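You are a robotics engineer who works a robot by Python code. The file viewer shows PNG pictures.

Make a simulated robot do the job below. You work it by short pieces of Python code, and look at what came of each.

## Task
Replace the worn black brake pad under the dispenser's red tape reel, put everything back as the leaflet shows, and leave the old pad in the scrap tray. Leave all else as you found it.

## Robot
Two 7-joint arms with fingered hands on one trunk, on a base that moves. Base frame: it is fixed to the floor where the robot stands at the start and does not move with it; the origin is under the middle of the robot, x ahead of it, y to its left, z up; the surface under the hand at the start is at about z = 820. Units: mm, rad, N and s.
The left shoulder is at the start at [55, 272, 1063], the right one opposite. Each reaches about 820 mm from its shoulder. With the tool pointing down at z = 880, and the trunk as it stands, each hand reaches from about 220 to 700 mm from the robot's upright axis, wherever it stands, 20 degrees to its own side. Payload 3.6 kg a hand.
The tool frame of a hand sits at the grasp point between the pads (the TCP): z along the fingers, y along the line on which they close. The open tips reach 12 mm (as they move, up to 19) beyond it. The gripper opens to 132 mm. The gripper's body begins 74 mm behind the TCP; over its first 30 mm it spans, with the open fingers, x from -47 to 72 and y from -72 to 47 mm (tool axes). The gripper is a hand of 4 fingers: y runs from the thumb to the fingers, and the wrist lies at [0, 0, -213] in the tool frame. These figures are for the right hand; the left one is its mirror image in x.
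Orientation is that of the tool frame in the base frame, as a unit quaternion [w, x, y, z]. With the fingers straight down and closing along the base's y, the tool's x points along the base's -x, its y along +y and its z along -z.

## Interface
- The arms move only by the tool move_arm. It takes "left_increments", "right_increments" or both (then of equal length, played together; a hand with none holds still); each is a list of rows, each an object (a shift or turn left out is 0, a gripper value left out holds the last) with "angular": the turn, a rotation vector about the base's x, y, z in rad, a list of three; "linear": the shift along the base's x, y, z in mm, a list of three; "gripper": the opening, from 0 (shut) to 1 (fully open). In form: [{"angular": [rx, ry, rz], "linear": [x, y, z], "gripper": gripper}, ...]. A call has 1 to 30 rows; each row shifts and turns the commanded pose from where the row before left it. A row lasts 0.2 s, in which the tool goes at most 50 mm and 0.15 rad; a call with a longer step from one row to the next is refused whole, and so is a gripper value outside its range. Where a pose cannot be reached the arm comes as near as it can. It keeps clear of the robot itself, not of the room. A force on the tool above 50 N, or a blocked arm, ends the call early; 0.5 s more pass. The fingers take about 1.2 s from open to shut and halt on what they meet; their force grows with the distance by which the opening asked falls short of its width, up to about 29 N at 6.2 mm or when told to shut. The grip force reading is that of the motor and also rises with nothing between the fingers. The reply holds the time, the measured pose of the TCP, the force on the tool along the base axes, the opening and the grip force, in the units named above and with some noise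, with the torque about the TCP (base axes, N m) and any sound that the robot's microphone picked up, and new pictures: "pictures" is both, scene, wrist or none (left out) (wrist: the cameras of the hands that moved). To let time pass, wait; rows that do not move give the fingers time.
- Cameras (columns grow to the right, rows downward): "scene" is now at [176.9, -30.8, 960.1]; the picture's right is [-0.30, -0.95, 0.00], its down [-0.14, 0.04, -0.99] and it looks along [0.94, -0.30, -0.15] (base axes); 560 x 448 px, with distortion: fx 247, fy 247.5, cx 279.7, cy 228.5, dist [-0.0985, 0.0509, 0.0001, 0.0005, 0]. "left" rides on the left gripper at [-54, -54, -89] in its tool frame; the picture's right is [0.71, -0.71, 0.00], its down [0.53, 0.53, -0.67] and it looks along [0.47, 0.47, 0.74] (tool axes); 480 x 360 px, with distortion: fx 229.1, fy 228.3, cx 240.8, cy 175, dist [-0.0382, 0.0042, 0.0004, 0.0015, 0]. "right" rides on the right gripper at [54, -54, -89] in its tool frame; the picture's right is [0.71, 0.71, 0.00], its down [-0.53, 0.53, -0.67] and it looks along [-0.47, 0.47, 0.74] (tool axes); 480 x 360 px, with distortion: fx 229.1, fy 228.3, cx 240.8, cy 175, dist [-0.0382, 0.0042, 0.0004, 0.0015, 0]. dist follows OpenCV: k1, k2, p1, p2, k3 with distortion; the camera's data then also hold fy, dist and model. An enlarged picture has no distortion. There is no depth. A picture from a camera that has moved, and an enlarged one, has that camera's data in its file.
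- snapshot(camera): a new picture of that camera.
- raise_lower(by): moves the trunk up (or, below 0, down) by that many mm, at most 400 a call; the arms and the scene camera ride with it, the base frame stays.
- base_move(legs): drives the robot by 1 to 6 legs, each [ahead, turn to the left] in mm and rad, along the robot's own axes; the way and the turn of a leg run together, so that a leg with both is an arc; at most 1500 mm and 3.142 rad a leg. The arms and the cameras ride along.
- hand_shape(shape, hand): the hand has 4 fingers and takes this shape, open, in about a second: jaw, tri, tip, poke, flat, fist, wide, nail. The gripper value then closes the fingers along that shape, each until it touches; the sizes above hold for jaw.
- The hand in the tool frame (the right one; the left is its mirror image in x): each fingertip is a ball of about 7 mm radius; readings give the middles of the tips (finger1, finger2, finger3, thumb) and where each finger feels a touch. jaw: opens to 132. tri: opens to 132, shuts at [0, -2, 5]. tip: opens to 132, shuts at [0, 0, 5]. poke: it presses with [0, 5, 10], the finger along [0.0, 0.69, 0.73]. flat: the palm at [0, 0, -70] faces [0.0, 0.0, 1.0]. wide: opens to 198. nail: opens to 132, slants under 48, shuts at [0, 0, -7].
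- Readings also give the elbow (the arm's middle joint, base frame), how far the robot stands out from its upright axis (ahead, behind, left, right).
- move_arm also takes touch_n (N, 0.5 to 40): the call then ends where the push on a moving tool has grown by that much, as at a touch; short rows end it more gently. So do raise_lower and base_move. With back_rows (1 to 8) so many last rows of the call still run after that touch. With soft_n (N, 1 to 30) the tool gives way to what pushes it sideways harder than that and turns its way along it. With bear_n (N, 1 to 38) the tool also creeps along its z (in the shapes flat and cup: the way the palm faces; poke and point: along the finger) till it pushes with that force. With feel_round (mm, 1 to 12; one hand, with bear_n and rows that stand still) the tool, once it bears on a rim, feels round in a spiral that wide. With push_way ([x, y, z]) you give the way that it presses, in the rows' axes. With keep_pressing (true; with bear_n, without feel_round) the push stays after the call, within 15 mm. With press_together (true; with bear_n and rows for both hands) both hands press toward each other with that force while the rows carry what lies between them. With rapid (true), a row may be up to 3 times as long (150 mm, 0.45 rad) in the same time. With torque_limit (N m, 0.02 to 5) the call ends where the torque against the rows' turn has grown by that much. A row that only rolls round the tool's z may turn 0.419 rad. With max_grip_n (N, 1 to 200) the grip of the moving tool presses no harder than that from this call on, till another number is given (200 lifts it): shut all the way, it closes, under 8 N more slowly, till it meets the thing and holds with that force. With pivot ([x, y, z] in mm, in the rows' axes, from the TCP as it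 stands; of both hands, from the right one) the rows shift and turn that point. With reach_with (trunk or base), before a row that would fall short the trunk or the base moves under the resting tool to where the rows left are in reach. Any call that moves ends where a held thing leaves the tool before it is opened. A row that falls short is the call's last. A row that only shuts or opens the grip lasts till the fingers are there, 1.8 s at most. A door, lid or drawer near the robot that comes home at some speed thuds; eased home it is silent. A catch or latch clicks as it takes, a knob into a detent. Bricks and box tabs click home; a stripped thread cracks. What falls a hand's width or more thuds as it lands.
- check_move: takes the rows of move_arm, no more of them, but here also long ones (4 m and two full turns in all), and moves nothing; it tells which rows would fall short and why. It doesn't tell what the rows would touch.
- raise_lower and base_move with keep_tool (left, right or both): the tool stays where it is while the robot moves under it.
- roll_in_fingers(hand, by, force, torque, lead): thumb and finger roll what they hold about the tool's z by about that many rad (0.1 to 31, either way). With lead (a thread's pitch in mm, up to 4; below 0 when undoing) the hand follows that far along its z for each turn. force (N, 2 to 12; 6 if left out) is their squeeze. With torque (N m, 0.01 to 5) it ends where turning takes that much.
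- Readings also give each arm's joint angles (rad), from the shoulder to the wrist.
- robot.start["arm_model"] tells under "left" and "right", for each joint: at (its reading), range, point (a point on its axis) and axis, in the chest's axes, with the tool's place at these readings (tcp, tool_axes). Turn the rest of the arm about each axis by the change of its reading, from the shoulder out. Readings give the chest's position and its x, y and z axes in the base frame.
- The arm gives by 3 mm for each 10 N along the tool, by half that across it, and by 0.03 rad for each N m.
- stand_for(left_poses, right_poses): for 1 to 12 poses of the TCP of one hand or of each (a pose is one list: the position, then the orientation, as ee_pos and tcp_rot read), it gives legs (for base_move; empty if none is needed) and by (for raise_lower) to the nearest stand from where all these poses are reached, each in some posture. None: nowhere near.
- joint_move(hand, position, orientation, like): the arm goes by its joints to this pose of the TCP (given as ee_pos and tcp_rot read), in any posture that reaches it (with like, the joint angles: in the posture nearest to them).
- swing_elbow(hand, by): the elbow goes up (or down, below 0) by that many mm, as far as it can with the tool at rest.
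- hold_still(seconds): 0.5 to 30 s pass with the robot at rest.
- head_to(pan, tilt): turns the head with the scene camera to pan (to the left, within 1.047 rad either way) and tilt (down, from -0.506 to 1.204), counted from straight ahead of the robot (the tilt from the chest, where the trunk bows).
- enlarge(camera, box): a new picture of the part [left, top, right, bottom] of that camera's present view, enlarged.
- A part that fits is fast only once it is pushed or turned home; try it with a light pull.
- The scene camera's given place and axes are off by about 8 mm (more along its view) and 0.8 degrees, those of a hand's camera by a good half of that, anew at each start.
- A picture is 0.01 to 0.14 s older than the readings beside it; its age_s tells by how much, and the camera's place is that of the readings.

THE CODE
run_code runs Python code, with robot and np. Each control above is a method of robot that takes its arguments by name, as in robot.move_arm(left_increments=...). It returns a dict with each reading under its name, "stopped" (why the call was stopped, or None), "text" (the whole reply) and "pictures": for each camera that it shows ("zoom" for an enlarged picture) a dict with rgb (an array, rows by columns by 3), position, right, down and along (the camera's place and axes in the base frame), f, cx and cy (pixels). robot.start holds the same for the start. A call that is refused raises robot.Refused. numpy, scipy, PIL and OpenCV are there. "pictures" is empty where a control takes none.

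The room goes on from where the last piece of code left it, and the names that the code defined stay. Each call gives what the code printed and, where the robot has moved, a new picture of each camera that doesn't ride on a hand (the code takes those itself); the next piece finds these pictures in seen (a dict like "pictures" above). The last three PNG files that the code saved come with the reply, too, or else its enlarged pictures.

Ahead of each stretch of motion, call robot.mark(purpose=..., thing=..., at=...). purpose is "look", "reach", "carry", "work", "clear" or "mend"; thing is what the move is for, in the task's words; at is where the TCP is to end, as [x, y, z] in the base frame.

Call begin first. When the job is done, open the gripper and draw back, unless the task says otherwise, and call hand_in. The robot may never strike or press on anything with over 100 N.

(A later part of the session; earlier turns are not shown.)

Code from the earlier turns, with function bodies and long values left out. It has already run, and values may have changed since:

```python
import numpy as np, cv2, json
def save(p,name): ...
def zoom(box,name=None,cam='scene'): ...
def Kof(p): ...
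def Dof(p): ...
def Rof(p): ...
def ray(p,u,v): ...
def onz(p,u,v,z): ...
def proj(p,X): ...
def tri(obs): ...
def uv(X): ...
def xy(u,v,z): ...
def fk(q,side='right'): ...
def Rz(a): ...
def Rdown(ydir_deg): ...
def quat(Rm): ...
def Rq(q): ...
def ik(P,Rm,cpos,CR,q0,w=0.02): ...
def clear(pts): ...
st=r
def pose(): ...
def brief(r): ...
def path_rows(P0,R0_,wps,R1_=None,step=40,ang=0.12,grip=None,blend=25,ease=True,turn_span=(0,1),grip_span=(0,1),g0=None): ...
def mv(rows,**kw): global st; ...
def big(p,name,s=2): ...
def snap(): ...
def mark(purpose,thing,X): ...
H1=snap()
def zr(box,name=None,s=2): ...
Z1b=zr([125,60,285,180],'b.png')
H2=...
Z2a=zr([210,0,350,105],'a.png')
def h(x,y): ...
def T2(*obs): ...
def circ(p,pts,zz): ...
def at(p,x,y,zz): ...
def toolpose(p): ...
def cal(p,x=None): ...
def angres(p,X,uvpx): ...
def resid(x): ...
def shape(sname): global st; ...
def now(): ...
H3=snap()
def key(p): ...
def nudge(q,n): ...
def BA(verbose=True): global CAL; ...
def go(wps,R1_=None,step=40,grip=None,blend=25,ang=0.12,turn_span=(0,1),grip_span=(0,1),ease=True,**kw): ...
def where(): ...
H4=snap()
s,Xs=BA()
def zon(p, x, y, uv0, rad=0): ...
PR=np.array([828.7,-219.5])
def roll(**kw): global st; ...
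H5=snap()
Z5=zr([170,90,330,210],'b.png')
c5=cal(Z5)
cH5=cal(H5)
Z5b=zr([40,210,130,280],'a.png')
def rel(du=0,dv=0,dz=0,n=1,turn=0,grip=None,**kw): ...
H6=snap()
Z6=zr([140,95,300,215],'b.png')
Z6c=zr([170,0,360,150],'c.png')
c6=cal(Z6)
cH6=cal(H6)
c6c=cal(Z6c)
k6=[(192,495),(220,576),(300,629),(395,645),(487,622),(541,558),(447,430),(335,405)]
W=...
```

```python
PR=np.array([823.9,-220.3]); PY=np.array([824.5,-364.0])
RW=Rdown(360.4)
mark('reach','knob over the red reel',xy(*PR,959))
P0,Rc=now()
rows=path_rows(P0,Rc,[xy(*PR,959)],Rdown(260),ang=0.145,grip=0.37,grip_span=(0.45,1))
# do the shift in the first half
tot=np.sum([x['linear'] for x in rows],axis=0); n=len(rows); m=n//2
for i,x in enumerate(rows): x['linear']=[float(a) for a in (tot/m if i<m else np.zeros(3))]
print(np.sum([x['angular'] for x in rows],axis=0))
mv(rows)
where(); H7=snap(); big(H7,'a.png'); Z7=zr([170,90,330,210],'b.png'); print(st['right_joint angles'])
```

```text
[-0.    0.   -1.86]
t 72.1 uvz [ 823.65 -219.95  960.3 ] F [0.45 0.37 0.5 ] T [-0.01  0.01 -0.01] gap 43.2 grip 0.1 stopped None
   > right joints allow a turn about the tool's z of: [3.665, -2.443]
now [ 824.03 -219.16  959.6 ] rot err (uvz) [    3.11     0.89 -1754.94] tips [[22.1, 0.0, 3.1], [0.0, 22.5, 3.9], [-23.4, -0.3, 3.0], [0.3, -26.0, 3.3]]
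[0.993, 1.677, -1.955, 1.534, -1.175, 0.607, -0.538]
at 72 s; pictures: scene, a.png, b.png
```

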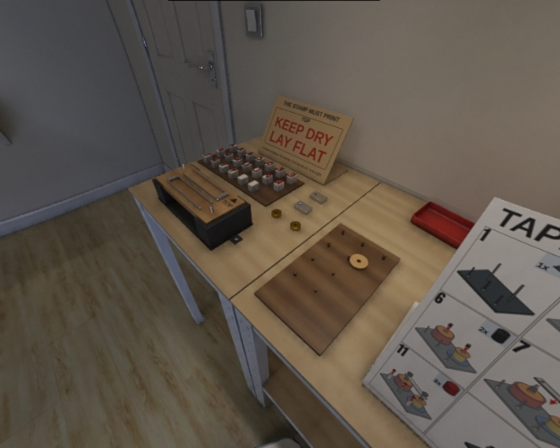

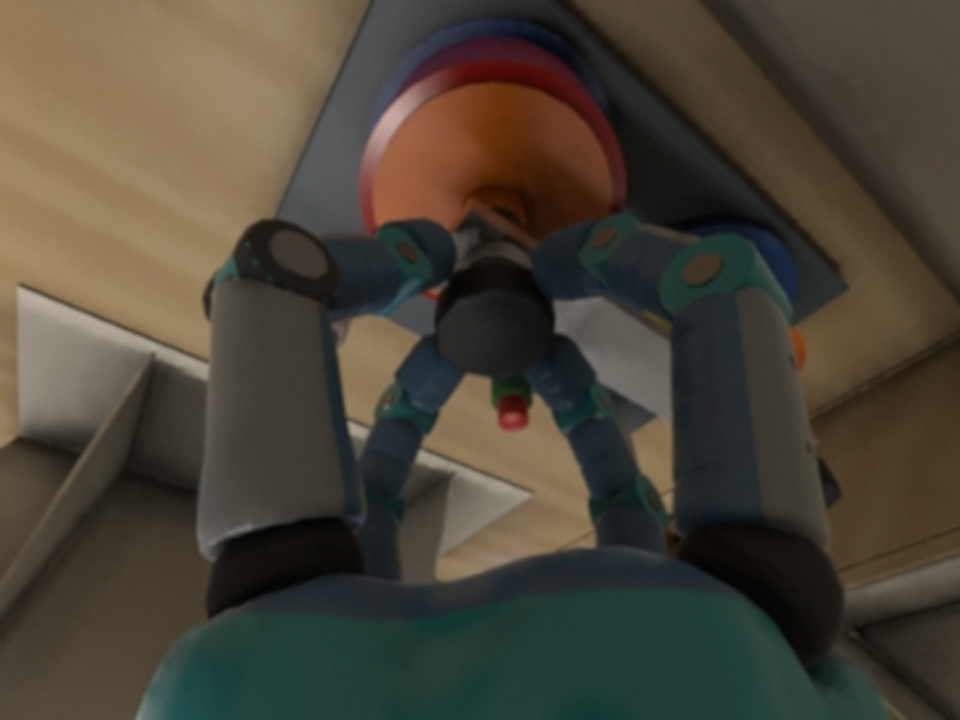

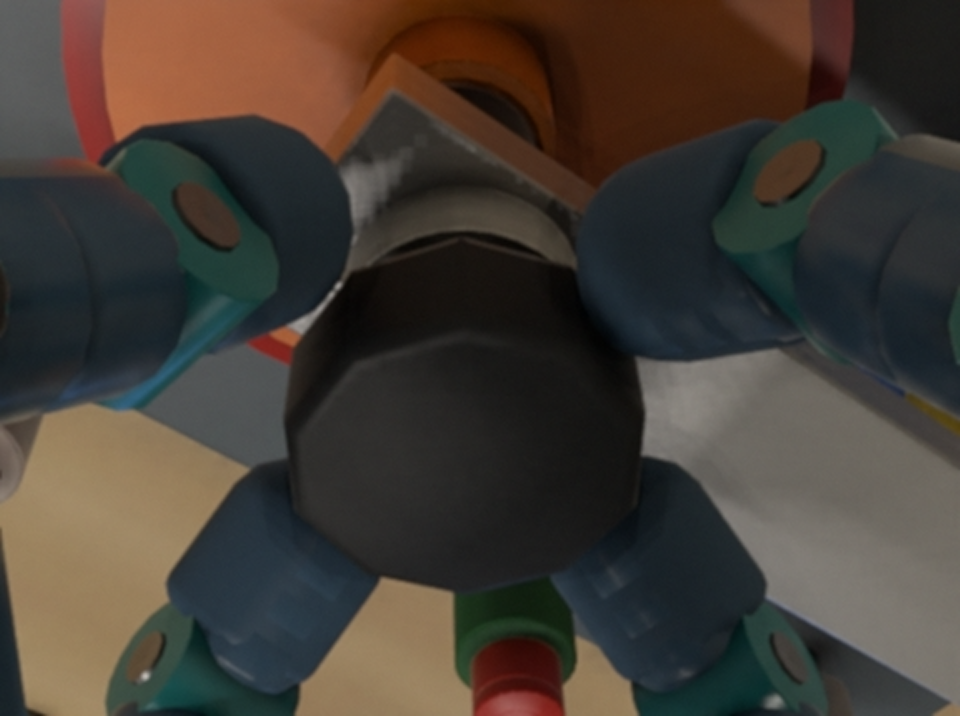

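```python
c7=cal(Z7)
k7=[(297,512),(365,572),(461,592),(560,573),(632,515),(464,334),(360,360),(566,362)]
for zz in (959,960,961): print(zz,circ(c7,k7,zz))
print('bar corner',at(c7,393,91,933.5))
mark('work','knob over the red reel',xy(*PR,960))
mv([{'gripper':0.0}],max_grip_n=16); print(st['right_fingertips']); where()
```

```text
959 (array([ 821.36, -219.62]), np.float64(30.2), 0.4)
960 (array([ 822.05, -219.1 ]), np.float64(29.9), 0.4)
961 (array([ 822.73, -218.57]), np.float64(29.5), 0.39)
bar corner [ 837.01 -200.73  933.5 ]
t 73.4 uvz [ 824.   -219.59  960.2 ] F [ 0.43 -0.14  0.2 ] T [0.05 0.01 0.06] gap 26.6 grip 16.2 stopped None
   > left_mean force: [-0.05, 0.05, -0.07]
   > right_mean force: [0.2, 0.36, 0.2]
   > right_touch: [[15.6, -0.1, 6.3], [0.2, 14.6, 4.8], [-15.5, -0.1, 6.4], [-0.1, -16.3, 5.1]]
   > right joints allow a turn about the tool's z of: [3.665, -2.443]
[[19.2, -0.7, 4.8], [-0.3, 18.9, 4.8], [-20.6, -0.2, 6.2], [-0.1, -20.5, 5.5]]
now [ 823.32 -220.03  960.16] rot err (uvz) [    0.84     3.02 -1751.92] tips [[19.2, -0.7, 4.8], [-0.3, 18.9, 4.8], [-20.6, -0.2, 6.2], [-0.1, -20.5, 5.5]]
at 73 s; pictures: scene
```

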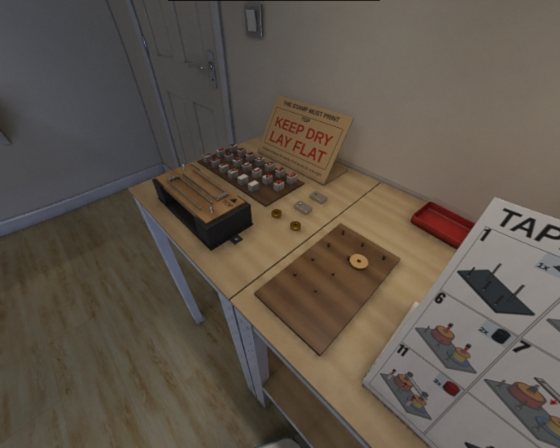

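```python
def ydir():
    P,Rm=now(); y=uv(Rm[:,1]); a=np.degrees(np.arctan2(y[1],y[0]))%360
    return a+360 if a<100 else a
rel(turn=0.4,n=4,torque_limit=0.5); print(ydir(),st['right_fingertips'])
H8=snap(); Z8=zr([170,90,330,210],'b.png')
```

```text
t 75.0 uvz [ 824.09 -218.87  959.5 ] F [0.02 1.22 0.  ] T [ 0.02 -0.05 -0.2 ] gap 26.6 grip 16.0 stopped None
   > right_touch: [[15.4, -0.3, 4.4], [0.6, 14.7, 4.7], [-15.8, 0.8, 5.6], [0.3, -16.6, 5.3]]
   > right joints allow a turn about the tool's z of: [4.189, -2.094]
282.5671075705369 [[19.2, -0.7, 4.8], [-0.3, 18.9, 4.8], [-19.8, 0.4, 4.7], [0.6, -19.5, 5.1]]
at 75 s; pictures: scene, b.png
```

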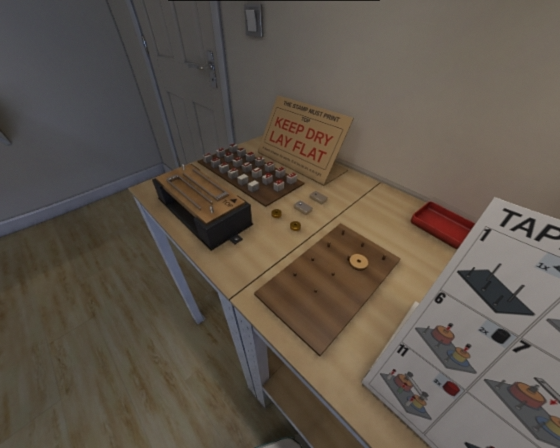

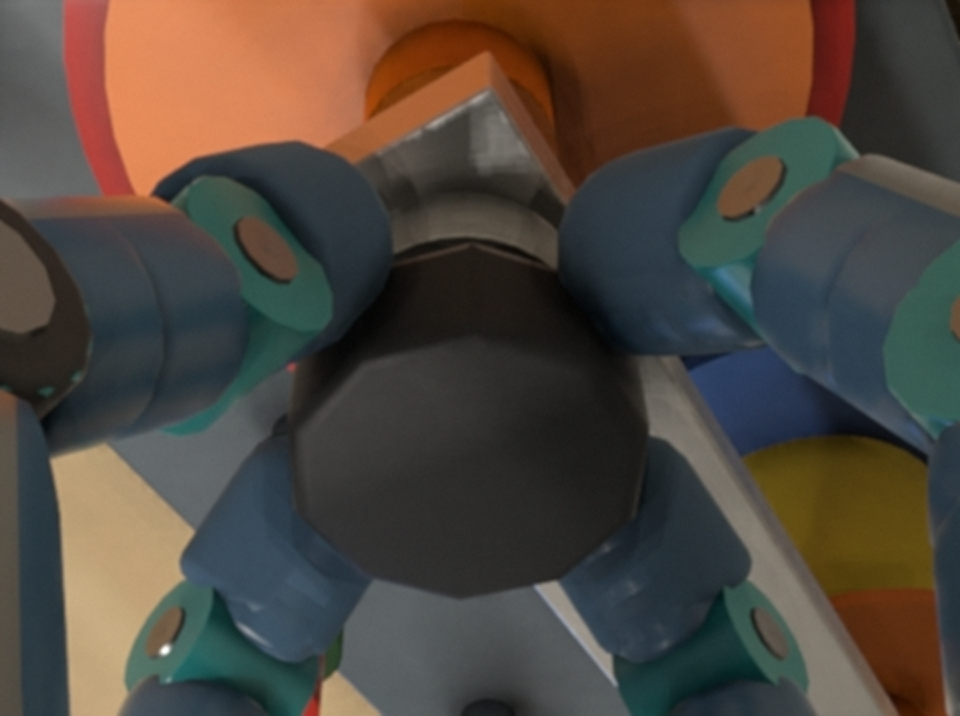

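```python
print('bar corner',at(cal(Z8),491,89,933.5))
rel(turn=np.radians(396-282.6),dz=0.5,n=7,torque_limit=0.5); print(ydir(),st['right_joint angles'])
H9=snap(); Z9=zr([170,90,330,210],'b.png'); big(H9,'a.png'); where()
```

```text
bar corner [ 836.03 -201.08  933.5 ]
t 76.8 uvz [ 824.67 -217.36  959.6 ] F [ 0.04  4.36 -0.8 ] T [-0.01  0.03 -0.08] gap 26.6 grip 15.7 stopped None
   > right_touch: [[15.7, 0.3, 4.2], [-1.2, 14.7, 5.1], [-16.1, 0.1, 4.7], [1.0, -16.0, 5.2]]
   > right joints allow a turn about the tool's z of: [6.109, 0.0]
396.2915544316108 [0.771, 1.677, -1.681, 1.522, -1.234, 0.66, -2.894]
now [ 824.24 -218.42  959.45] rot err (uvz) [  4.64   4.44 626.42] tips [[19.2, -0.7, 4.8], [-0.3, 18.9, 4.8], [-19.8, 0.4, 4.7], [0.6, -19.5, 5.1]]
at 77 s; pictures: scene, b.png, a.png
```

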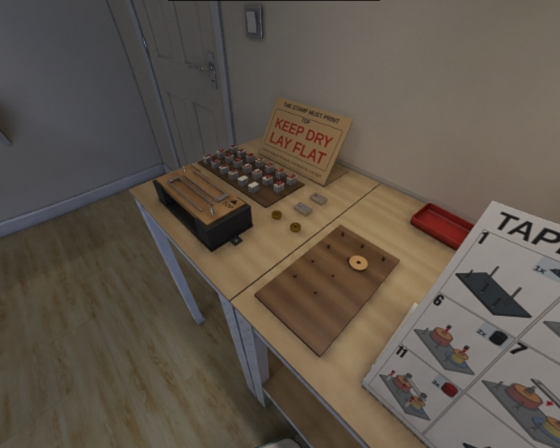

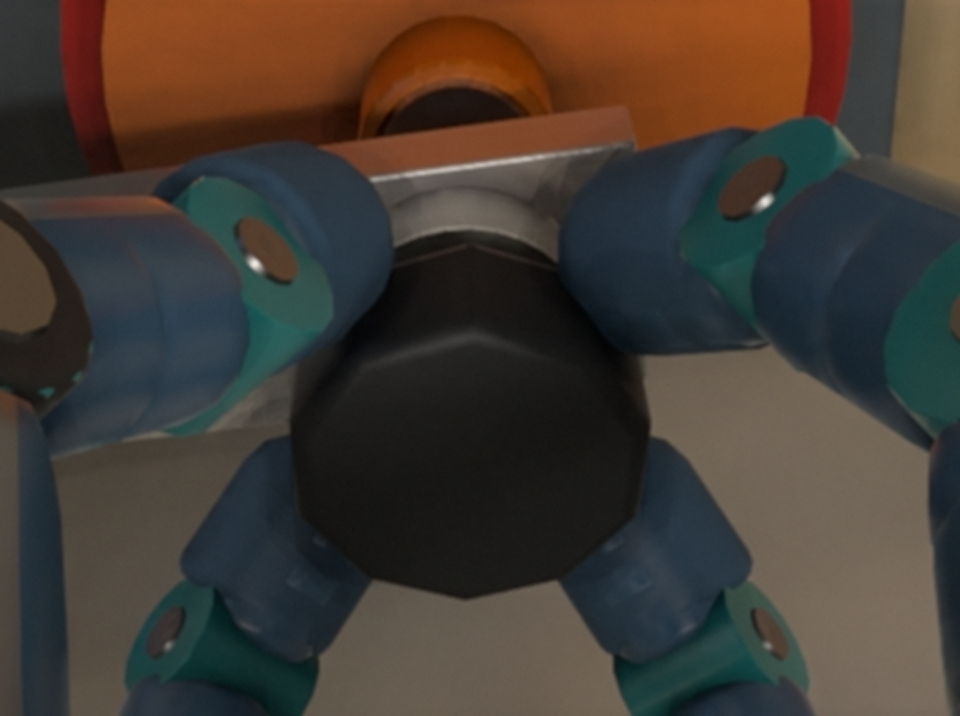

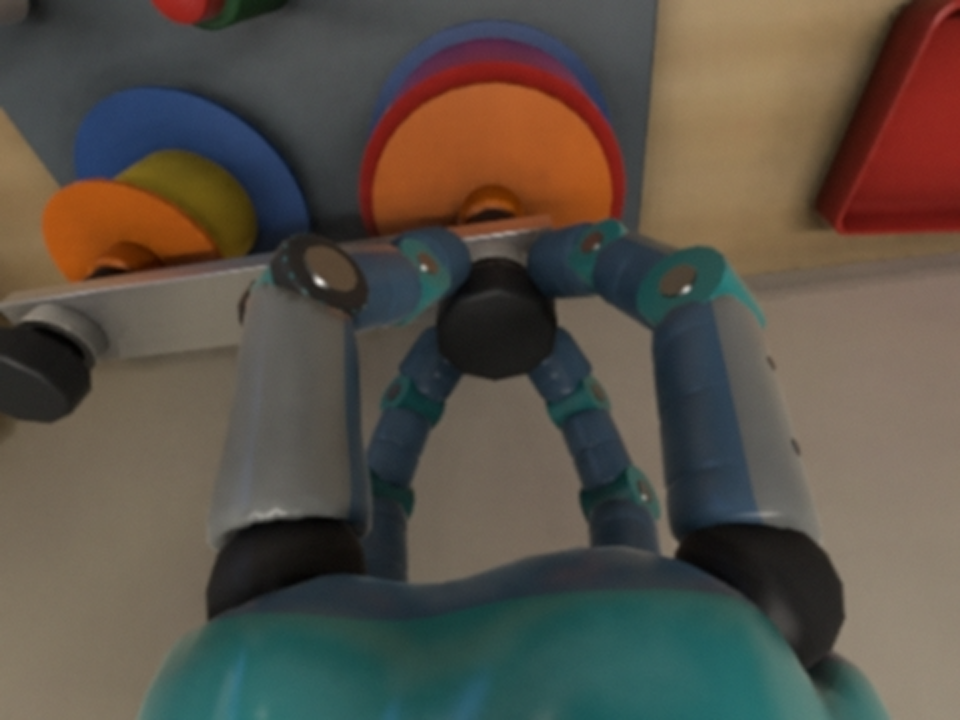

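```python
SW=np.radians(136)
def rows_turn(turn,du=0,dv=0,dz=0,n=6,grip=None):
    d=xy(du,dv,dz)/n; out=[]
    for i in range(n):
        row={'linear':[float(x) for x in d],'angular':[0,0,float(turn)/n]}
        if grip is not None: row['gripper']=float(grip)
        out.append(row)
    return out
def q(rows,**kw):
    global st
    st=robot.move_arm(right_increments=rows,**kw); return st
def line(tag=''):
    F=uv(st.get('right_mean force',st['right_force'])); 
    extra=[l for l in st['text'].split('\n') if l.split(':')[0] not in robot.start and 'mean force' not in l and 'joints allow' not in l and 'touch:' not in l]
    print(tag,'t',st['clock'],uv(st['right_ee_pos']),'F',F,'Tz',st['right_torque'][2],'gap',st['right_finger_gap'],'g',st['right_grip_force'],'touch',st.get('right_touch'),st['stopped'],extra)
def undo_stroke(rise,back_dz=0,du=0,dv=0):
    q([{'gripper':0.42}]+rows_turn(-SW,du,dv,back_dz)); 
    q([{'gripper':0.0}],max_grip_n=14); line('grip')
    q(rows_turn(SW,dz=rise,n=7),torque_limit=0.5); line('turn')
undo_stroke(1.5,dv=0.8)
Z10=zr([170,90,330,210],'a.png'); where(); print(ydir())
```

```text
grip t 81.2 [ 823.59 -218.94  960.1 ] F [-0.34  0.09 -0.02] Tz 0.01 gap 27.0 g 9.7 touch [[14.9, -1.1, 6.1], [0.9, 14.9, 5.8], [-16.2, -0.1, 5.6], [-0.8, -15.7, 6.2]] None []
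turn t 83.0 [ 824.95 -217.22  960.4 ] F [-0.74  2.21 -2.7 ] Tz -0.02 gap 26.2 g 14.2 touch [[16.3, 0.4, 5.2], [-0.5, 14.7, 6.2], [-15.7, -0.1, 5.5], [0.2, -16.4, 4.5]] None []
now [ 825.47 -218.    960.73] rot err (uvz) [ -1.48   4.76 627.29] tips [[19.9, 0.4, 4.8], [0.1, 19.0, 5.2], [-20.7, -0.4, 5.1], [-0.1, -20.5, 4.8]]
396.34127775328994
at 83 s; pictures: scene, a.png
```

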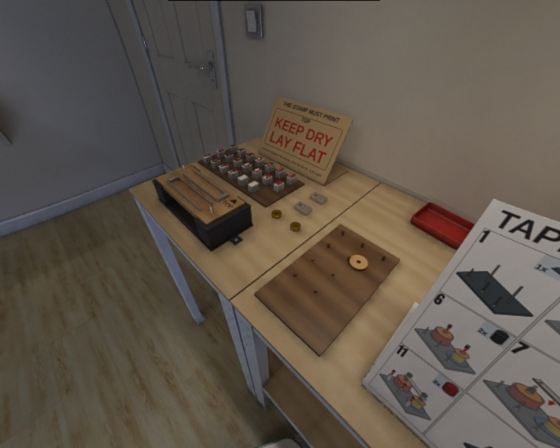

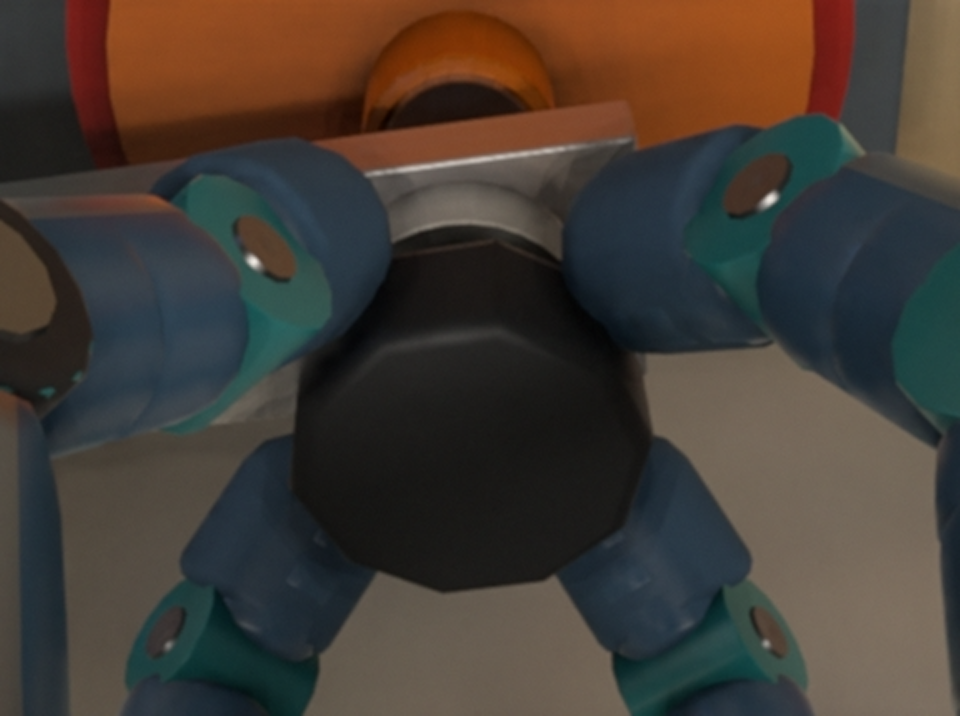

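```python
nR=2
for i in range(5):
    undo_stroke(1.7,back_dz=-1.1,dv=0.4 if i==0 else 0); nR+=1
    if st['stopped'] or st['right_force'][2]>-1.4: break
print(nR); Z11=zr([170,90,330,210],'a.png'); where(); print(ydir())
```

```text
grip t 88.7 [ 824.15 -219.26  961.2 ] F [-0.05  0.78  0.11] Tz 0.04 gap 27.4 g 13.4 touch [[15.4, 0.5, 5.2], [0.2, 15.6, 5.2], [-15.7, 0.0, 5.0], [0.5, -16.0, 4.7]] None []
turn t 90.6 [ 821.94 -219.4   960.5 ] F [-3.28  2.94 -3.3 ] Tz -0.03 gap 27.3 g 13.9 touch [[16.2, 0.2, 4.2], [0.1, 16.4, 4.6], [-15.9, 0.6, 4.5], [-0.3, -15.9, 4.6]] None []
grip t 95.9 [ 822.71 -217.76  960.5 ] F [0.04 0.35 0.24] Tz -0.05 gap 28.2 g 9.4 touch [[14.6, -0.4, 4.8], [-0.6, 16.3, 4.8], [-16.9, -0.2, 5.3], [0.2, -15.8, 5.4]] None []
turn t 97.7 [ 822.02 -218.58  961.8 ] F [-4.7   2.92 -1.4 ] Tz 0.0 gap 27.2 g 13.9 touch [[15.3, 0.0, 4.9], [-0.2, 15.6, 5.3], [-16.3, 0.3, 4.6], [0.1, -16.3, 5.1]] None []
grip t 103.2 [ 824.28 -220.15  960.8 ] F [0.24 0.13 0.17] Tz 0.01 gap 30.5 g 9.8 touch [[15.1, -0.5, 4.7], [0.5, 15.3, 4.6], [-17.2, 0.1, 4.8], [0.1, -16.8, 4.7]] None []
turn t 105.0 [ 823.46 -216.74  961.2 ] F [-0.84  1.49 -1.4 ] Tz -0.03 gap 29.5 g 12.7 touch [[15.1, 0.5, 4.9], [-0.3, 14.5, 5.1], [-17.2, -0.1, 6.0], [0.0, -17.5, 5.8]] None []
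grip t 110.5 [ 824.4 -217.6  959.4] F [ 0.05 -0.01 -0.29] Tz -0.05 gap 27.3 g 14.1 touch [[14.6, -0.3, 4.4], [0.4, 16.9, 4.4], [-16.9, 0.1, 3.4], [-0.3, -15.0, 3.9]] None []
turn t 112.4 [ 822.61 -217.78  960.5 ] F [-3.99  1.62 -4.5 ] Tz -0.02 gap 27.0 g 13.9 touch [[14.5, -0.2, 4.1], [-0.6, 15.7, 4.0], [-15.8, -0.1, 4.2], [0.3, -14.2, 3.9]] None []
grip t 118.2 [ 823.39 -219.58  961.6 ] F [0.44 0.2  0.79] Tz 0.04 gap 28.0 g 13.5 touch [[15.9, -0.3, 4.7], [-0.1, 14.8, 4.9], [-15.8, -0.9, 4.7], [-0.2, -16.3, 5.2]] None []
turn t 120.1 [ 823.33 -217.87  962.8 ] F [-0.52  2.05  2.5 ] Tz -0.01 gap 28.1 g 13.9 touch [[16.5, -0.3, 5.5], [-0.5, 15.7, 5.1], [-16.1, -0.5, 5.0], [0.1, -16.3, 5.8]] None []
7
now [ 824.67 -218.2   962.29] rot err (uvz) [  3.17   0.09 629.45] tips [[20.6, 0.0, 5.4], [0.5, 18.2, 4.4], [-19.4, -0.3, 3.7], [-1.0, -19.5, 4.5]]
396.4648986874874
at 120 s; pictures: scene, a.png
```

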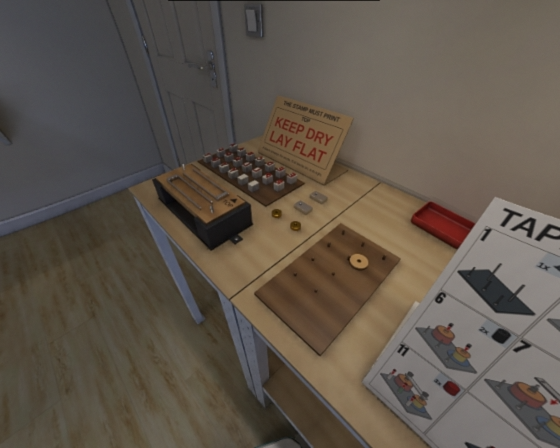

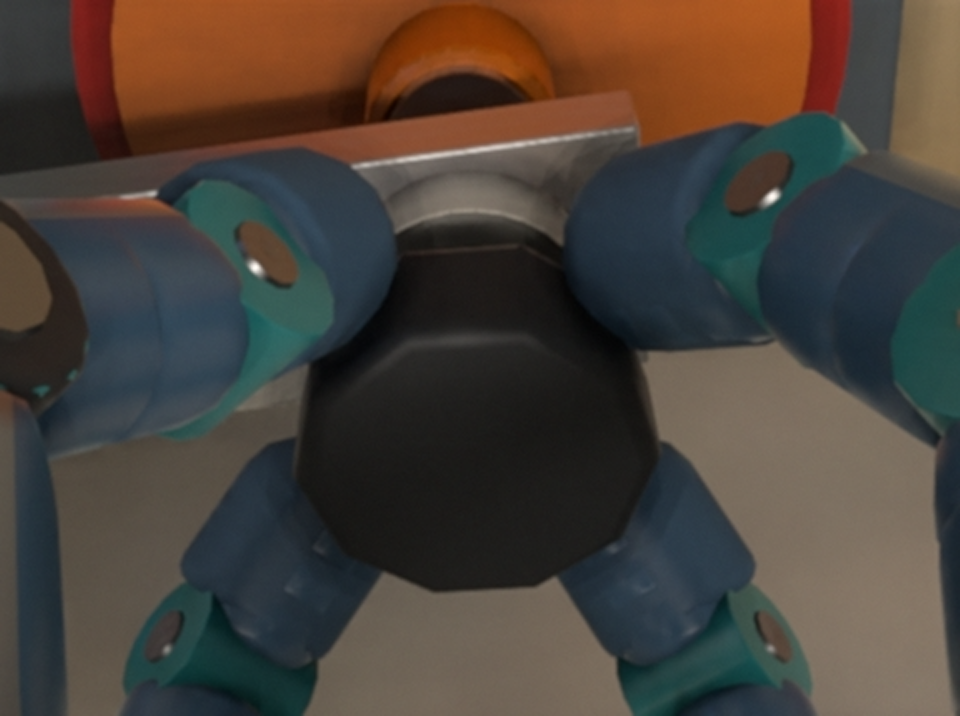

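```python
def knob_rise(Z,bar,pts):
    c=cal(Z); b=at(c,*bar,933.5)
    off=np.array([823.8,-220.3])-np.array([810.23,-202.18]); ctr=b[:2]+off
    best=None
    for zz in np.arange(955,975,0.1):
        cc,d,e=circ(c,pts,zz); err=np.linalg.norm(cc-ctr)
        if best is None or err<best[0]: best=(err,zz,cc,d)
    print('post',ctr,'top',best)
knob_rise(Z9,(634,145),[(297,513),(370,578),(467,599),(562,579),(637,514),(472,334),(368,360),(575,362)])
knob_rise(Z10,(633,140),[(293,490),(348,563),(443,592),(541,580),(620,526),(500,329),(390,341),(595,376)])
knob_rise(Z11,(637,128),[(297,478),(345,556),(437,591),(537,586),(621,537),(521,333),(414,335),(658,455)])
```

```text
post [ 824.02 -219.68] top (np.float64(0.2969628453382108), np.float64(962.2000000000016), array([ 824.01, -219.38]), np.float64(29.6))
post [ 825.37 -219.39] top (np.float64(0.10451504930371355), np.float64(962.5000000000017), array([ 825.34, -219.29]), np.float64(29.6))
post [ 824.3  -218.89] top (np.float64(0.4219339377193003), np.float64(964.4000000000021), array([ 824.38, -218.48]), np.float64(30.0))
at 120 s; pictures: none, as the robot has not moved
```

```python
PR=np.array([823.9,-218.8])
def undo2(P,zt,pull=2.5):
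    p=uv(now()[0]); d=np.r_[P,zt]-p
    a=np.radians(260-ydir())
    q(rows_turn(0,*(d*0.2),n=1,grip=0.42)+rows_turn(a*0.04,*(d*0.2),n=1)+rows_turn(a*0.96,*(d*0.6),n=6)); print('   open tips',st['right_fingertips'])
    q([{'gripper':0.0}],max_grip_n=14); line('grip')
    z0=st['right_ee_pos'][2]
    q(rows_turn(SW,n=7),bear_n=pull,push_way=[0,0,1]); line('turn')
    return st['right_ee_pos'][2]-z0
print(undo2(PR,963.5)); nR+=1
Z12=zr([170,90,330,210],'a.png'); where(); print(ydir())
```

```text
   open tips [[35.1, 0.3, 4.6], [-0.2, 34.5, 4.9], [-34.2, 0.1, 4.2], [-0.3, -34.1, 4.9]]
grip t 124.7 [ 822.94 -219.95  964.6 ] F [-0.21 -0.    0.43] Tz -0.01 gap 29.2 g 9.6 touch [[15.4, 0.1, 6.0], [0.3, 14.0, 6.6], [-16.3, 0.5, 5.9], None] None []
turn t 126.5 [ 823.66 -218.73  964.1 ] F [ 1.23  2.52 -2.1 ] Tz -0.06 gap 28.4 g 13.8 touch [[15.1, -0.3, 4.9], [-0.2, 15.1, 5.0], [-16.3, 0.1, 5.0], [0.7, -15.6, 5.0]] None []
-0.5
now [ 824.95 -219.34  964.15] rot err (uvz) [  2.67  -0.55 617.88] tips [[20.1, 0.5, 5.4], [-0.3, 18.9, 4.8], [-20.1, 0.5, 4.4], [-0.3, -20.5, 3.9]]
395.8020375621378
at 127 s; pictures: scene, a.png
```

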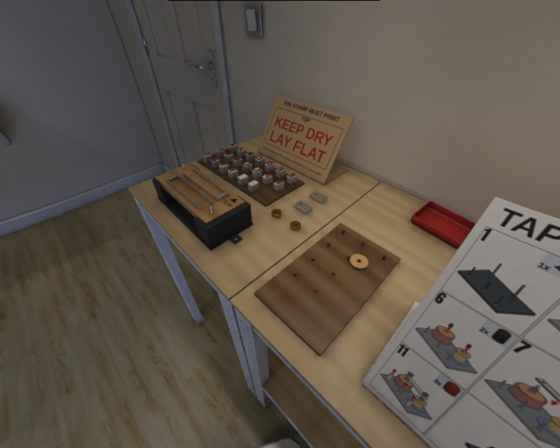

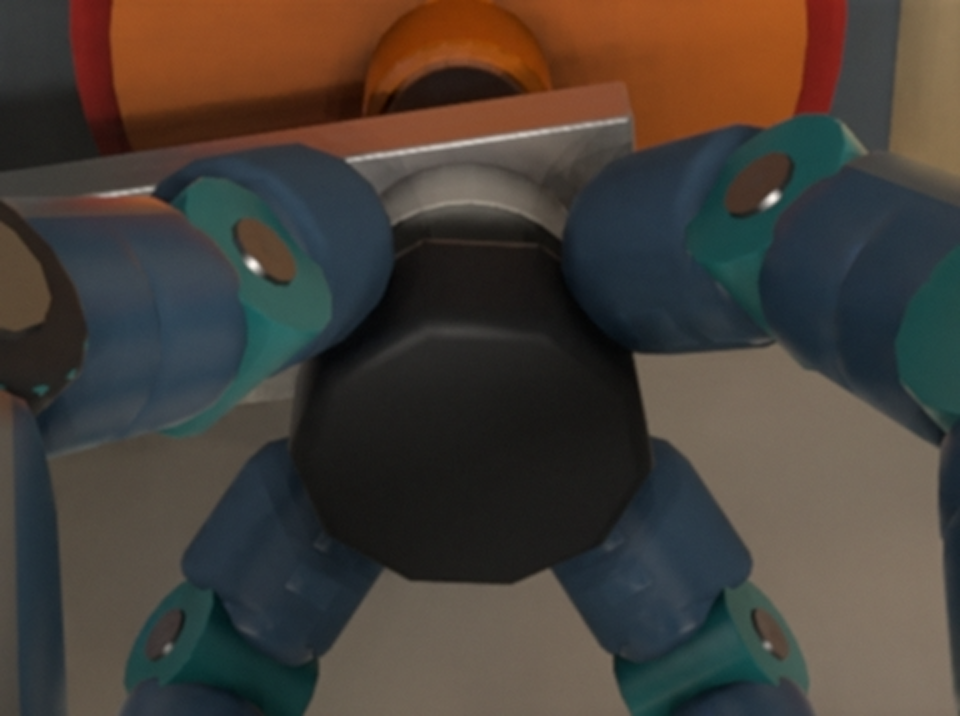

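```python
def undo2(P,zt,pull=2.5):
    p=uv(now()[0]); d=np.r_[P,zt]-p
    a=np.radians(260-ydir())
    q(rows_turn(0,*(d*0.2),n=1,grip=0.36)+rows_turn(a*0.04,*(d*0.2),n=1)+rows_turn(a*0.96,*(d*0.6),n=6)); tp=np.array(st['right_fingertips']); 
    q([{'gripper':0.0}],max_grip_n=14); line('grip (open r %s)'%np.linalg.norm(tp[:,:2],axis=1))
    z0=st['right_ee_pos'][2]
    q(rows_turn(SW,n=7),bear_n=pull,push_way=[0,0,1]); line('turn')
    return st['right_ee_pos'][2]-z0
zt=964.0
for i in range(6):
    dz=undo2(PR,zt); nR+=1; zt+=0.45
    if st['stopped'] or dz>3 or st['right_force'][2]>-0.8: break
print(nR,dz); Z13=zr([170,90,330,210],'a.png'); where(); print(ydir())
```

```text
grip (open r [30.3  30.6  29.8  29.81]) t 130.7 [ 822.26 -220.16  966.7 ] F [ 0.19 -0.13  0.38] Tz 0.03 gap 25.6 g 9.4 touch [[15.7, -0.9, 5.5], [-0.2, 15.6, 5.1], [-15.1, -1.1, 6.2], [0.6, -17.6, 5.7]] None []
turn t 132.6 [ 824.04 -218.57  967.2 ] F [ 1.68  1.57 -1.5 ] Tz -0.05 gap 26.5 g 13.9 touch [[15.8, -0.1, 6.0], [-0.4, 14.9, 5.9], [-14.9, 0.0, 5.4], [0.6, -15.9, 5.5]] None []
grip (open r [30.9  31.12 30.   29.7 ]) t 136.8 [ 822.38 -218.93  965.5 ] F [0.14 0.22 0.4 ] Tz 0.01 gap 27.9 g 9.5 touch [[16.5, 0.7, 6.0], [0.5, 13.3, 6.3], [-13.8, 0.3, 5.9], [-0.9, -17.1, 5.9]] None []
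turn t 138.6 [ 825.5  -218.85  965.2 ] F [ 6.87  0.75 -2.2 ] Tz 0.0 gap 27.8 g 14.1 touch [[17.1, -0.3, 6.0], [0.0, 15.7, 5.3], [-14.8, -0.1, 5.3], [-0.5, -16.7, 4.8]] None []
grip (open r [31.1 31.1 30.5 30.1]) t 143.8 [ 819.48 -217.85  964.8 ] F [0.55 0.   0.23] Tz -0.02 gap 27.2 g 9.4 touch [[19.5, -1.7, 6.0], [1.2, 14.9, 6.0], [-11.8, -1.0, 7.1], [1.5, -17.3, 6.1]] None []
turn t 145.7 [ 825.64 -219.74  966.  ] F [10.   -2.52 -3.2 ] Tz -0.07 gap 27.4 g 14.0 touch [[19.4, -0.3, 5.5], [0.6, 15.0, 5.2], [-13.2, -0.1, 4.8], [0.7, -15.9, 4.4]] None []
grip (open r [30.2 31.4 31.2 29.6]) t 150.8 [ 818.8  -219.37  965.5 ] F [0.49 0.29 0.19] Tz -0.03 gap 31.0 g 0.0 touch [[20.0, -0.3, 5.3], [1.9, 14.9, 6.0], None, [1.9, -15.6, 7.1]] None []
turn t 152.8 [ 823.39 -221.6   968.9 ] F [12.26 -4.09 -3.3 ] Tz -0.06 gap 28.2 g 13.8 touch [[21.1, -0.7, 4.6], [1.0, 16.6, 4.8], [-11.3, 0.2, 4.4], [1.3, -14.1, 4.6]] None []
12 3.3999999999999773
now [ 824.02 -222.2   966.59] rot err (uvz) [ -5.96  -2.75 619.72] tips [[24.4, -0.2, 4.6], [-0.4, 19.4, 5.7], [-14.0, -0.5, 4.8], [-0.1, -18.1, 4.3]]
395.9076820783161
at 153 s; pictures: scene, a.png
```

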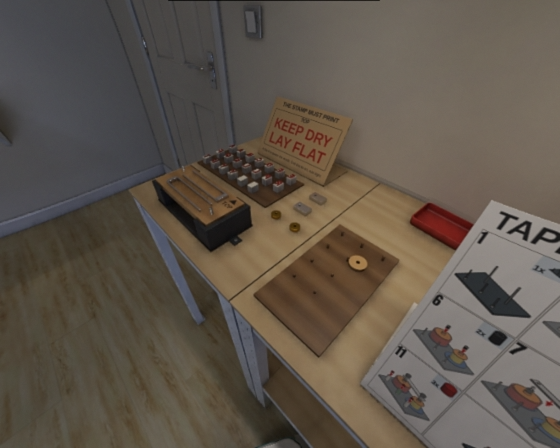

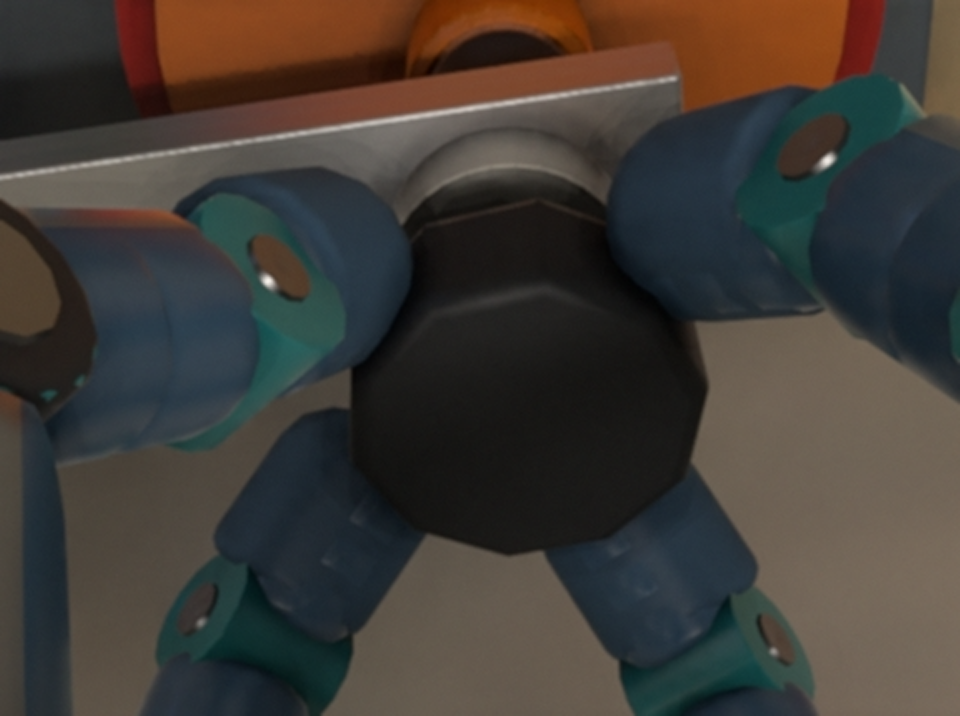

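```python
def ecc():
    t=st.get('right_touch'); tp=np.array(st['right_fingertips'])
    if t and all(x is not None for x in t):
        t=np.array(t); e=np.array([0.5*((t[0,0]+t[2,0])/2+(tp[0,0]+tp[2,0])/2),0.5*((t[1,1]+t[3,1])/2+(tp[1,1]+tp[3,1])/2),0])
    else: e=np.array([(tp[0,0]+tp[2,0])/2,(tp[1,1]+tp[3,1])/2,0])
    return uv(Rq(st['right_tcp_rot'])@e)*[1,1,0]
def wind(d,to=260,op=0.36):
    d=np.array(d,float); a=np.radians(to-ydir())
    q(rows_turn(0,*(d*0.3),n=1,grip=op)+rows_turn(a*0.04,*(d*0.3),n=1)+rows_turn(a*0.96,*(d*0.4),n=6))
def grip(n=14):
    q([{'gripper':0.0}],max_grip_n=n); e=ecc(); line('grip'); print('    ecc',e,'centre',uv(st['right_ee_pos'])+e); return e
def stroke(turn,e,n=7,**kw):
    rows=[]; c=-e
    for i in range(n):
        d=(Rz(turn*(i+1)/n)-Rz(turn*i/n))@c
        rows+=rows_turn(turn/n,*d,n=1)
    q(rows,**kw); line('turn'); return -(Rz(turn)@c)
mark('mend','knob over the red reel',xy(823.5,-220,966))
wind([4.7,-0.8,-1.5]); Z14=zr([170,90,330,210],'a.png')
e=grip()
```

```text
grip t 156.3 [ 823.21 -218.39  970.3 ] F [ 0.22 -0.07  0.08] Tz 0.0 gap 27.3 g 10.2 touch [[14.5, -1.1, 5.2], [-1.3, 15.0, 5.9], [-16.9, -1.1, 5.5], [-1.8, -15.8, 5.5]] None []
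    ecc [-1.49  0.75 -0.  ] centre [ 821.72 -217.64  970.3 ]
at 156 s; pictures: scene, a.png
```

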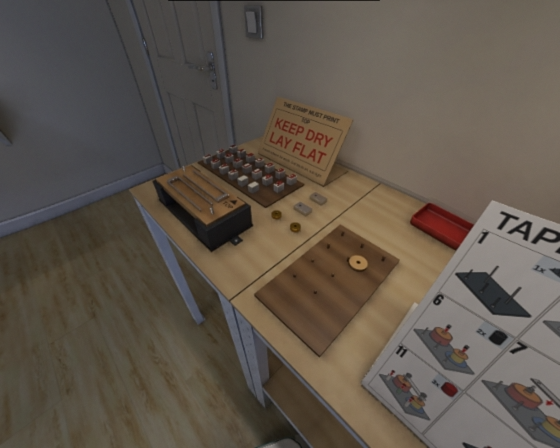

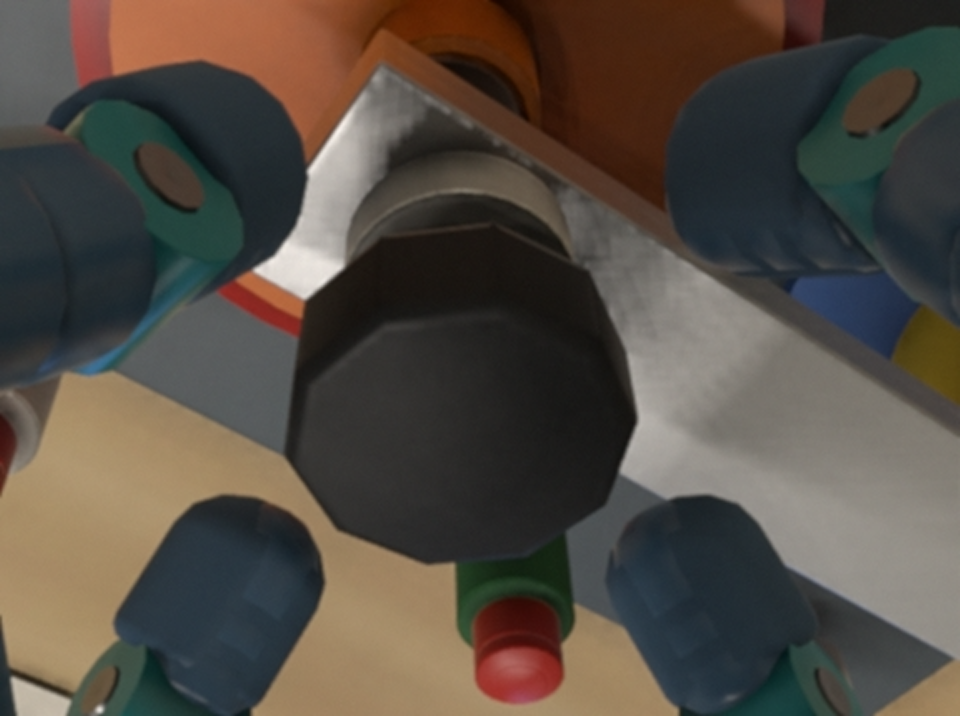

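```python
c=cal(Z14); print('bar corner',at(c,381,63,933.5),'washer',circ(c,[(352,215),(385,172),(450,152),(515,165),(560,205)],933.5))
for zz in (964,965,966,967,968): print(zz,circ(c,[(286,455),(336,526),(428,563),(528,557),(606,506),(637,420),(500,313),(391,317)],zz))
print(uv(toolpose(Z14)[0]))
```

```text
bar corner [ 833.67 -200.4   933.5 ] washer (array([ 820.5 , -218.85]), np.float64(24.3), 0.11)
964 (array([ 819.42, -219.51]), np.float64(30.9), 0.36)
965 (array([ 820.08, -219.01]), np.float64(30.6), 0.36)
966 (array([ 820.75, -218.51]), np.float64(30.2), 0.35)
967 (array([ 821.41, -218.  ]), np.float64(29.9), 0.35)
968 (array([ 822.07, -217.5 ]), np.float64(29.6), 0.34)
[ 822.85 -218.74  969.45]
at 156 s; pictures: none, as the robot has not moved
```

```python
mark('work','knob over the red reel',xy(821.5,-218.2,968))
corr=stroke(SW,e,torque_limit=0.4); nR+=1
ktop=lambda n: 960.1+1.25*n*136/360
dzc=ktop(nR)-1.0-970.0
for i in range(5):
    wind([corr[0]*0.8,corr[1]*0.8,dzc])
    e=grip(); zg=st['right_ee_pos'][2]
    corr=stroke(SW,e,bear_n=2.5,push_way=[0,0,1]); nR+=1
    dz=st['right_ee_pos'][2]-zg
    dzc=-0.9+0.6*(ktop(nR-1)-1.0-zg)
    F=uv(st['right_force'])
    if st['stopped'] or dz>3.5 or F[2]>-0.8 or np.hypot(F[0],F[1])>6: break
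print(nR,dz); Z15=zr([170,90,330,210],'a.png'); where(); print(ydir())
```

```text
turn t 158.2 [ 821.03 -215.39  969.5 ] F [3.88 2.41 2.5 ] Tz -0.02 gap 28.1 g 14.1 touch [[14.4, 0.1, 5.2], [0.0, 14.1, 4.9], [-17.6, -0.4, 6.0], [-0.7, -15.7, 5.1]] None []
grip t 161.6 [ 821.79 -218.41  964.2 ] F [ 0.02 -0.08  0.3 ] Tz -0.04 gap 28.7 g 10.3 touch [[15.8, 0.5, 4.1], [-0.1, 14.5, 4.6], [-16.9, -0.3, 4.1], [-1.0, -16.2, 4.1]] None []
    ecc [0.15 0.71 0.  ] centre [ 821.94 -217.7   964.2 ]
turn t 163.4 [ 823.87 -216.78  965.5 ] F [-1.36  0.3  -3.8 ] Tz 0.0 gap 29.2 g 14.1 touch [[16.3, 0.3, 4.3], [-0.2, 15.1, 3.4], [-15.7, 0.6, 4.1], [-0.5, -16.2, 4.5]] None []
grip t 168.0 [ 821.21 -216.58  967.8 ] F [-0.22 -0.14 -0.04] Tz -0.03 gap 28.0 g 14.4 touch [[15.5, 0.7, 4.9], [-0.3, 15.2, 5.3], [-16.6, 0.6, 5.7], [-0.2, -16.3, 5.3]] None []
    ecc [-0.39  0.22 -0.  ] centre [ 820.82 -216.35  967.8 ]
turn t 169.9 [ 821.9  -216.47  970.7 ] F [ 0.4  -0.65 -0.4 ] Tz 0.01 gap 28.2 g 14.6 touch [[16.1, -0.5, 5.2], [0.2, 16.0, 5.4], [-16.4, -0.1, 5.9], [-0.1, -16.5, 4.8]] None []
15 2.900000000000091
now [ 822.57 -217.28  970.73] rot err (uvz) [ -1.81   3.45 623.93] tips [[19.9, -0.2, 4.6], [0.0, 19.7, 4.5], [-20.5, -0.1, 4.4], [0.7, -20.3, 3.8]]
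396.1485688208511
at 170 s; pictures: scene, a.png
```

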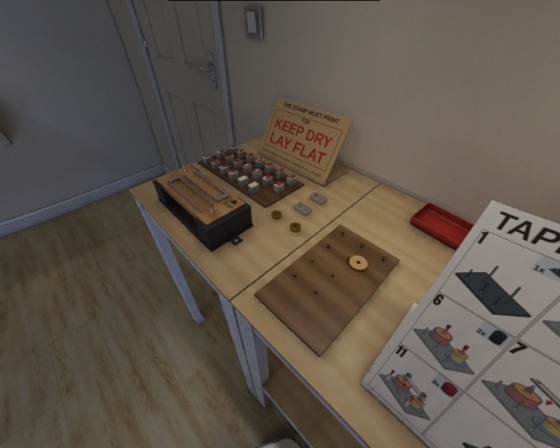

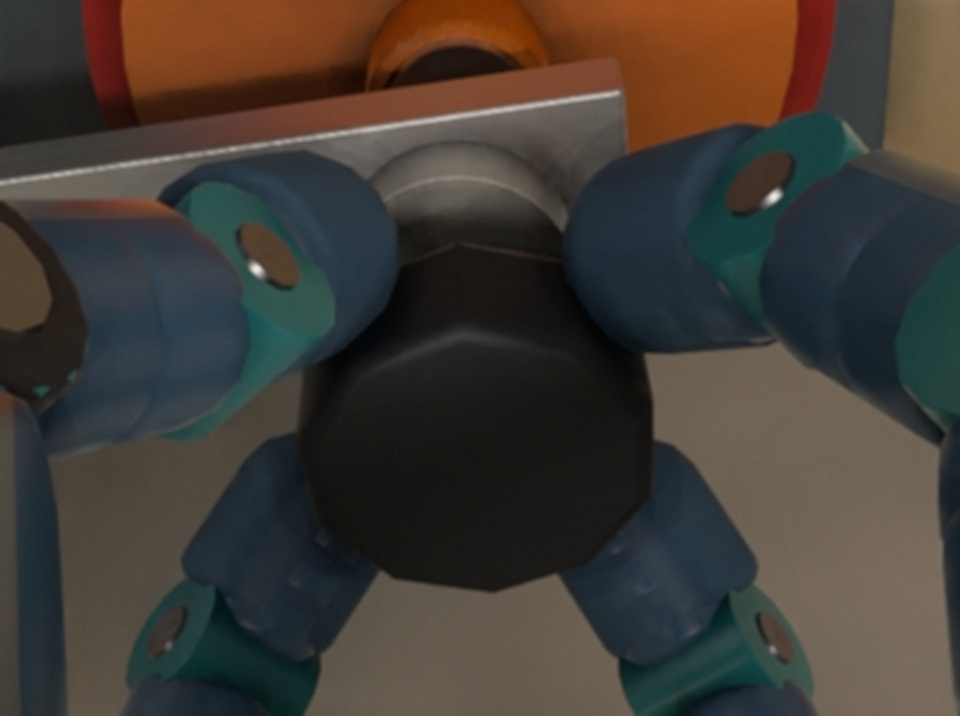

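```python
ZT=818
print('neighbour foot',at(cal(H4),103,397,ZT+3),at(cal(H4),0,530,ZT+3),'seam',at(cal(H4),0,345,ZT),at(cal(H4),190,418,ZT),'board',at(cal(H4),40,393,ZT+10))
print('neigh. leaflet edge',at(cal(H3),37,487,ZT+5),T2((cal(H3),37,487),(cal(H2),127,412)))
print('tray',at(cal(H9),820,208,ZT+4),at(cal(H9),835,232,ZT+22),at(cal(H9),912,3,ZT+4))
print('leaf foot',at(cal(H1),709,216,ZT+3),at(cal(H1),408,426,ZT+3),'gussets',at(cal(H1),635,283,ZT+3),at(cal(H1),458,402,ZT+3))
print('white roller L',at(cal(Z1b),399,660,900),'base FL',at(cal(H1),378,318,827))
print('left edge',at(cal(H9),657,5,827),at(cal(H9),640,225,827))
c=cal(Z15); P,Rt=toolpose(Z15)
for zz in (969,970,971,972): print(zz,circ(c,[(318,527),(393,578),(494,591),(588,566),(650,498),(463,332),(573,353)],zz))
print('tcp',uv(P))
P0,Rc=now()
for t in [(715,-105,838),(735,125,880),(790,140,830),(680,-30,880),(800,-487,838),(668,-290,832),(450,135,845),(812,-5,850)]:
    rows=path_rows(P0,Rc,[xy(822,-218,1000),xy(t[0],t[1],1000),xy(*t)],Rdown(340),step=60,ang=0.3)
    print(t,robot.check_move(right_increments=rows)['text'].split('\n')[0][:200])
```

```text
neighbour foot [ 735.18 -544.64  821.  ] [ 702.11 -874.69  821.  ] seam [ 665.52 -541.02  818.  ] [ 793.83 -528.33  818.  ] board [ 699.71 -561.22  828.  ]
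neigh. leaflet edge [ 674.63 -846.24  823.  ] (array([ 719.45, -562.64,  935.17]), [1.2, 1.2])
tray [876.86 -50.5  822.  ] [881.38 -51.27 840.  ] [788.12 -41.37 822.  ]
leaf foot [ 590.44 -443.09  821.  ] [587.31 -29.3  821.  ] gussets [ 574.81 -358.77  821.  ] [ 574.51 -109.97  821.  ]
white roller L [ 734.27 -188.22  900.  ] base FL [ 724.68 -150.99  827.  ]
left edge [ 775.52 -146.46  827.  ] [ 871.16 -146.28  827.  ]
969 (array([ 825.78, -217.73]), np.float64(30.8), 0.35)
970 (array([ 824.93, -217.64]), np.float64(30.4), 0.34)
971 (array([ 824.07, -217.56]), np.float64(30.1), 0.34)
972 (array([ 823.21, -217.48]), np.float64(29.7), 0.33)
tcp [ 822.57 -217.28  970.73]
(715, -105, 838) every row is in reach
(735, 125, 880) every row is in reach
(790, 140, 830) right hand would fall short: row 10, 11 (row 10: the arm is stretched; short by 46.0 mm and 0.087 rad; the last pose is in reach with the trunk moved by -200.0 mm; with reach_with the robot looks for 
(680, -30, 880) every row is in reach
(800, -487, 838) every row is in reach
(668, -290, 832) every row is in reach
(450, 135, 845) every row is in reach
(812, -5, 850) every row is in reach
at 170 s; pictures: scene
```

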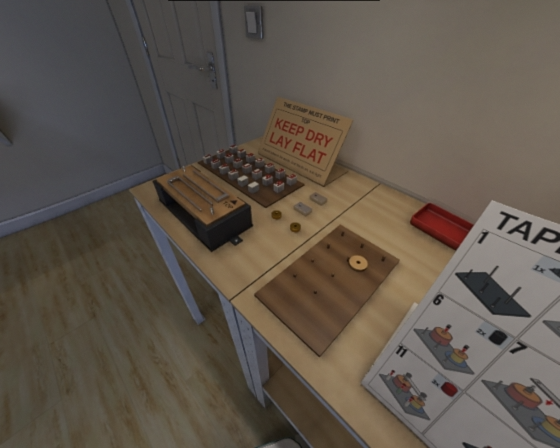

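```python
RW=Rdown(360)
PK={'knobR':(735,-108)}
mark('carry','knob over the red reel',xy(735,-108,836))
go([(822.5,-217.3,995),(760,-140,985),(735,-108,920),(735,-108,846)],step=30,blend=22,turn_span=(0.08,0.7))
Z16=zr([170,90,330,210],'a.png')
rel(dz=-18,n=12,touch_n=2); where()
```

```text
t 172.3 uvz [ 732.02 -107.11  845.  ] F [ 0.27 -1.07 -0.7 ] T [ 0.   -0.01 -0.05] gap 28.1 grip 13.6 stopped None
   > right_touch: [[16.2, 0.6, 4.9], [0.1, 15.9, 5.0], [-16.5, -0.4, 4.9], [-0.1, -16.1, 5.0]]
   > right joints allow a turn about the tool's z of: [5.411, -1.396]
t 174.7 uvz [ 733.24 -107.12  834.5 ] F [0.63 0.5  1.7 ] T [ 0.04 -0.01  0.  ] gap 27.9 grip 14.4 stopped stopped in row 9 (right hand): the force on the tool changed by as much as was asked; the commanded pose now lies on the row's line, as far along as the tool got
   > right_touch: [[15.9, -0.1, 6.2], [0.3, 15.9, 4.9], [-16.3, -0.3, 5.0], [-0.5, -16.0, 4.9]]
   > right joints allow a turn about the tool's z of: [5.411, -1.222]
   > stopped in row 9 (right hand): the force on the tool changed by as much as was asked; the commanded pose now lies on the row's line, as far along as the tool got
now [ 733.14 -107.04  833.94] rot err (uvz) [-0.95 -5.31 -3.25] tips [[19.9, -0.2, 4.6], [0.0, 19.7, 4.5], [-18.6, -0.1, 4.8], [0.7, -20.3, 3.8]]
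at 175 s; pictures: scene, a.png
```

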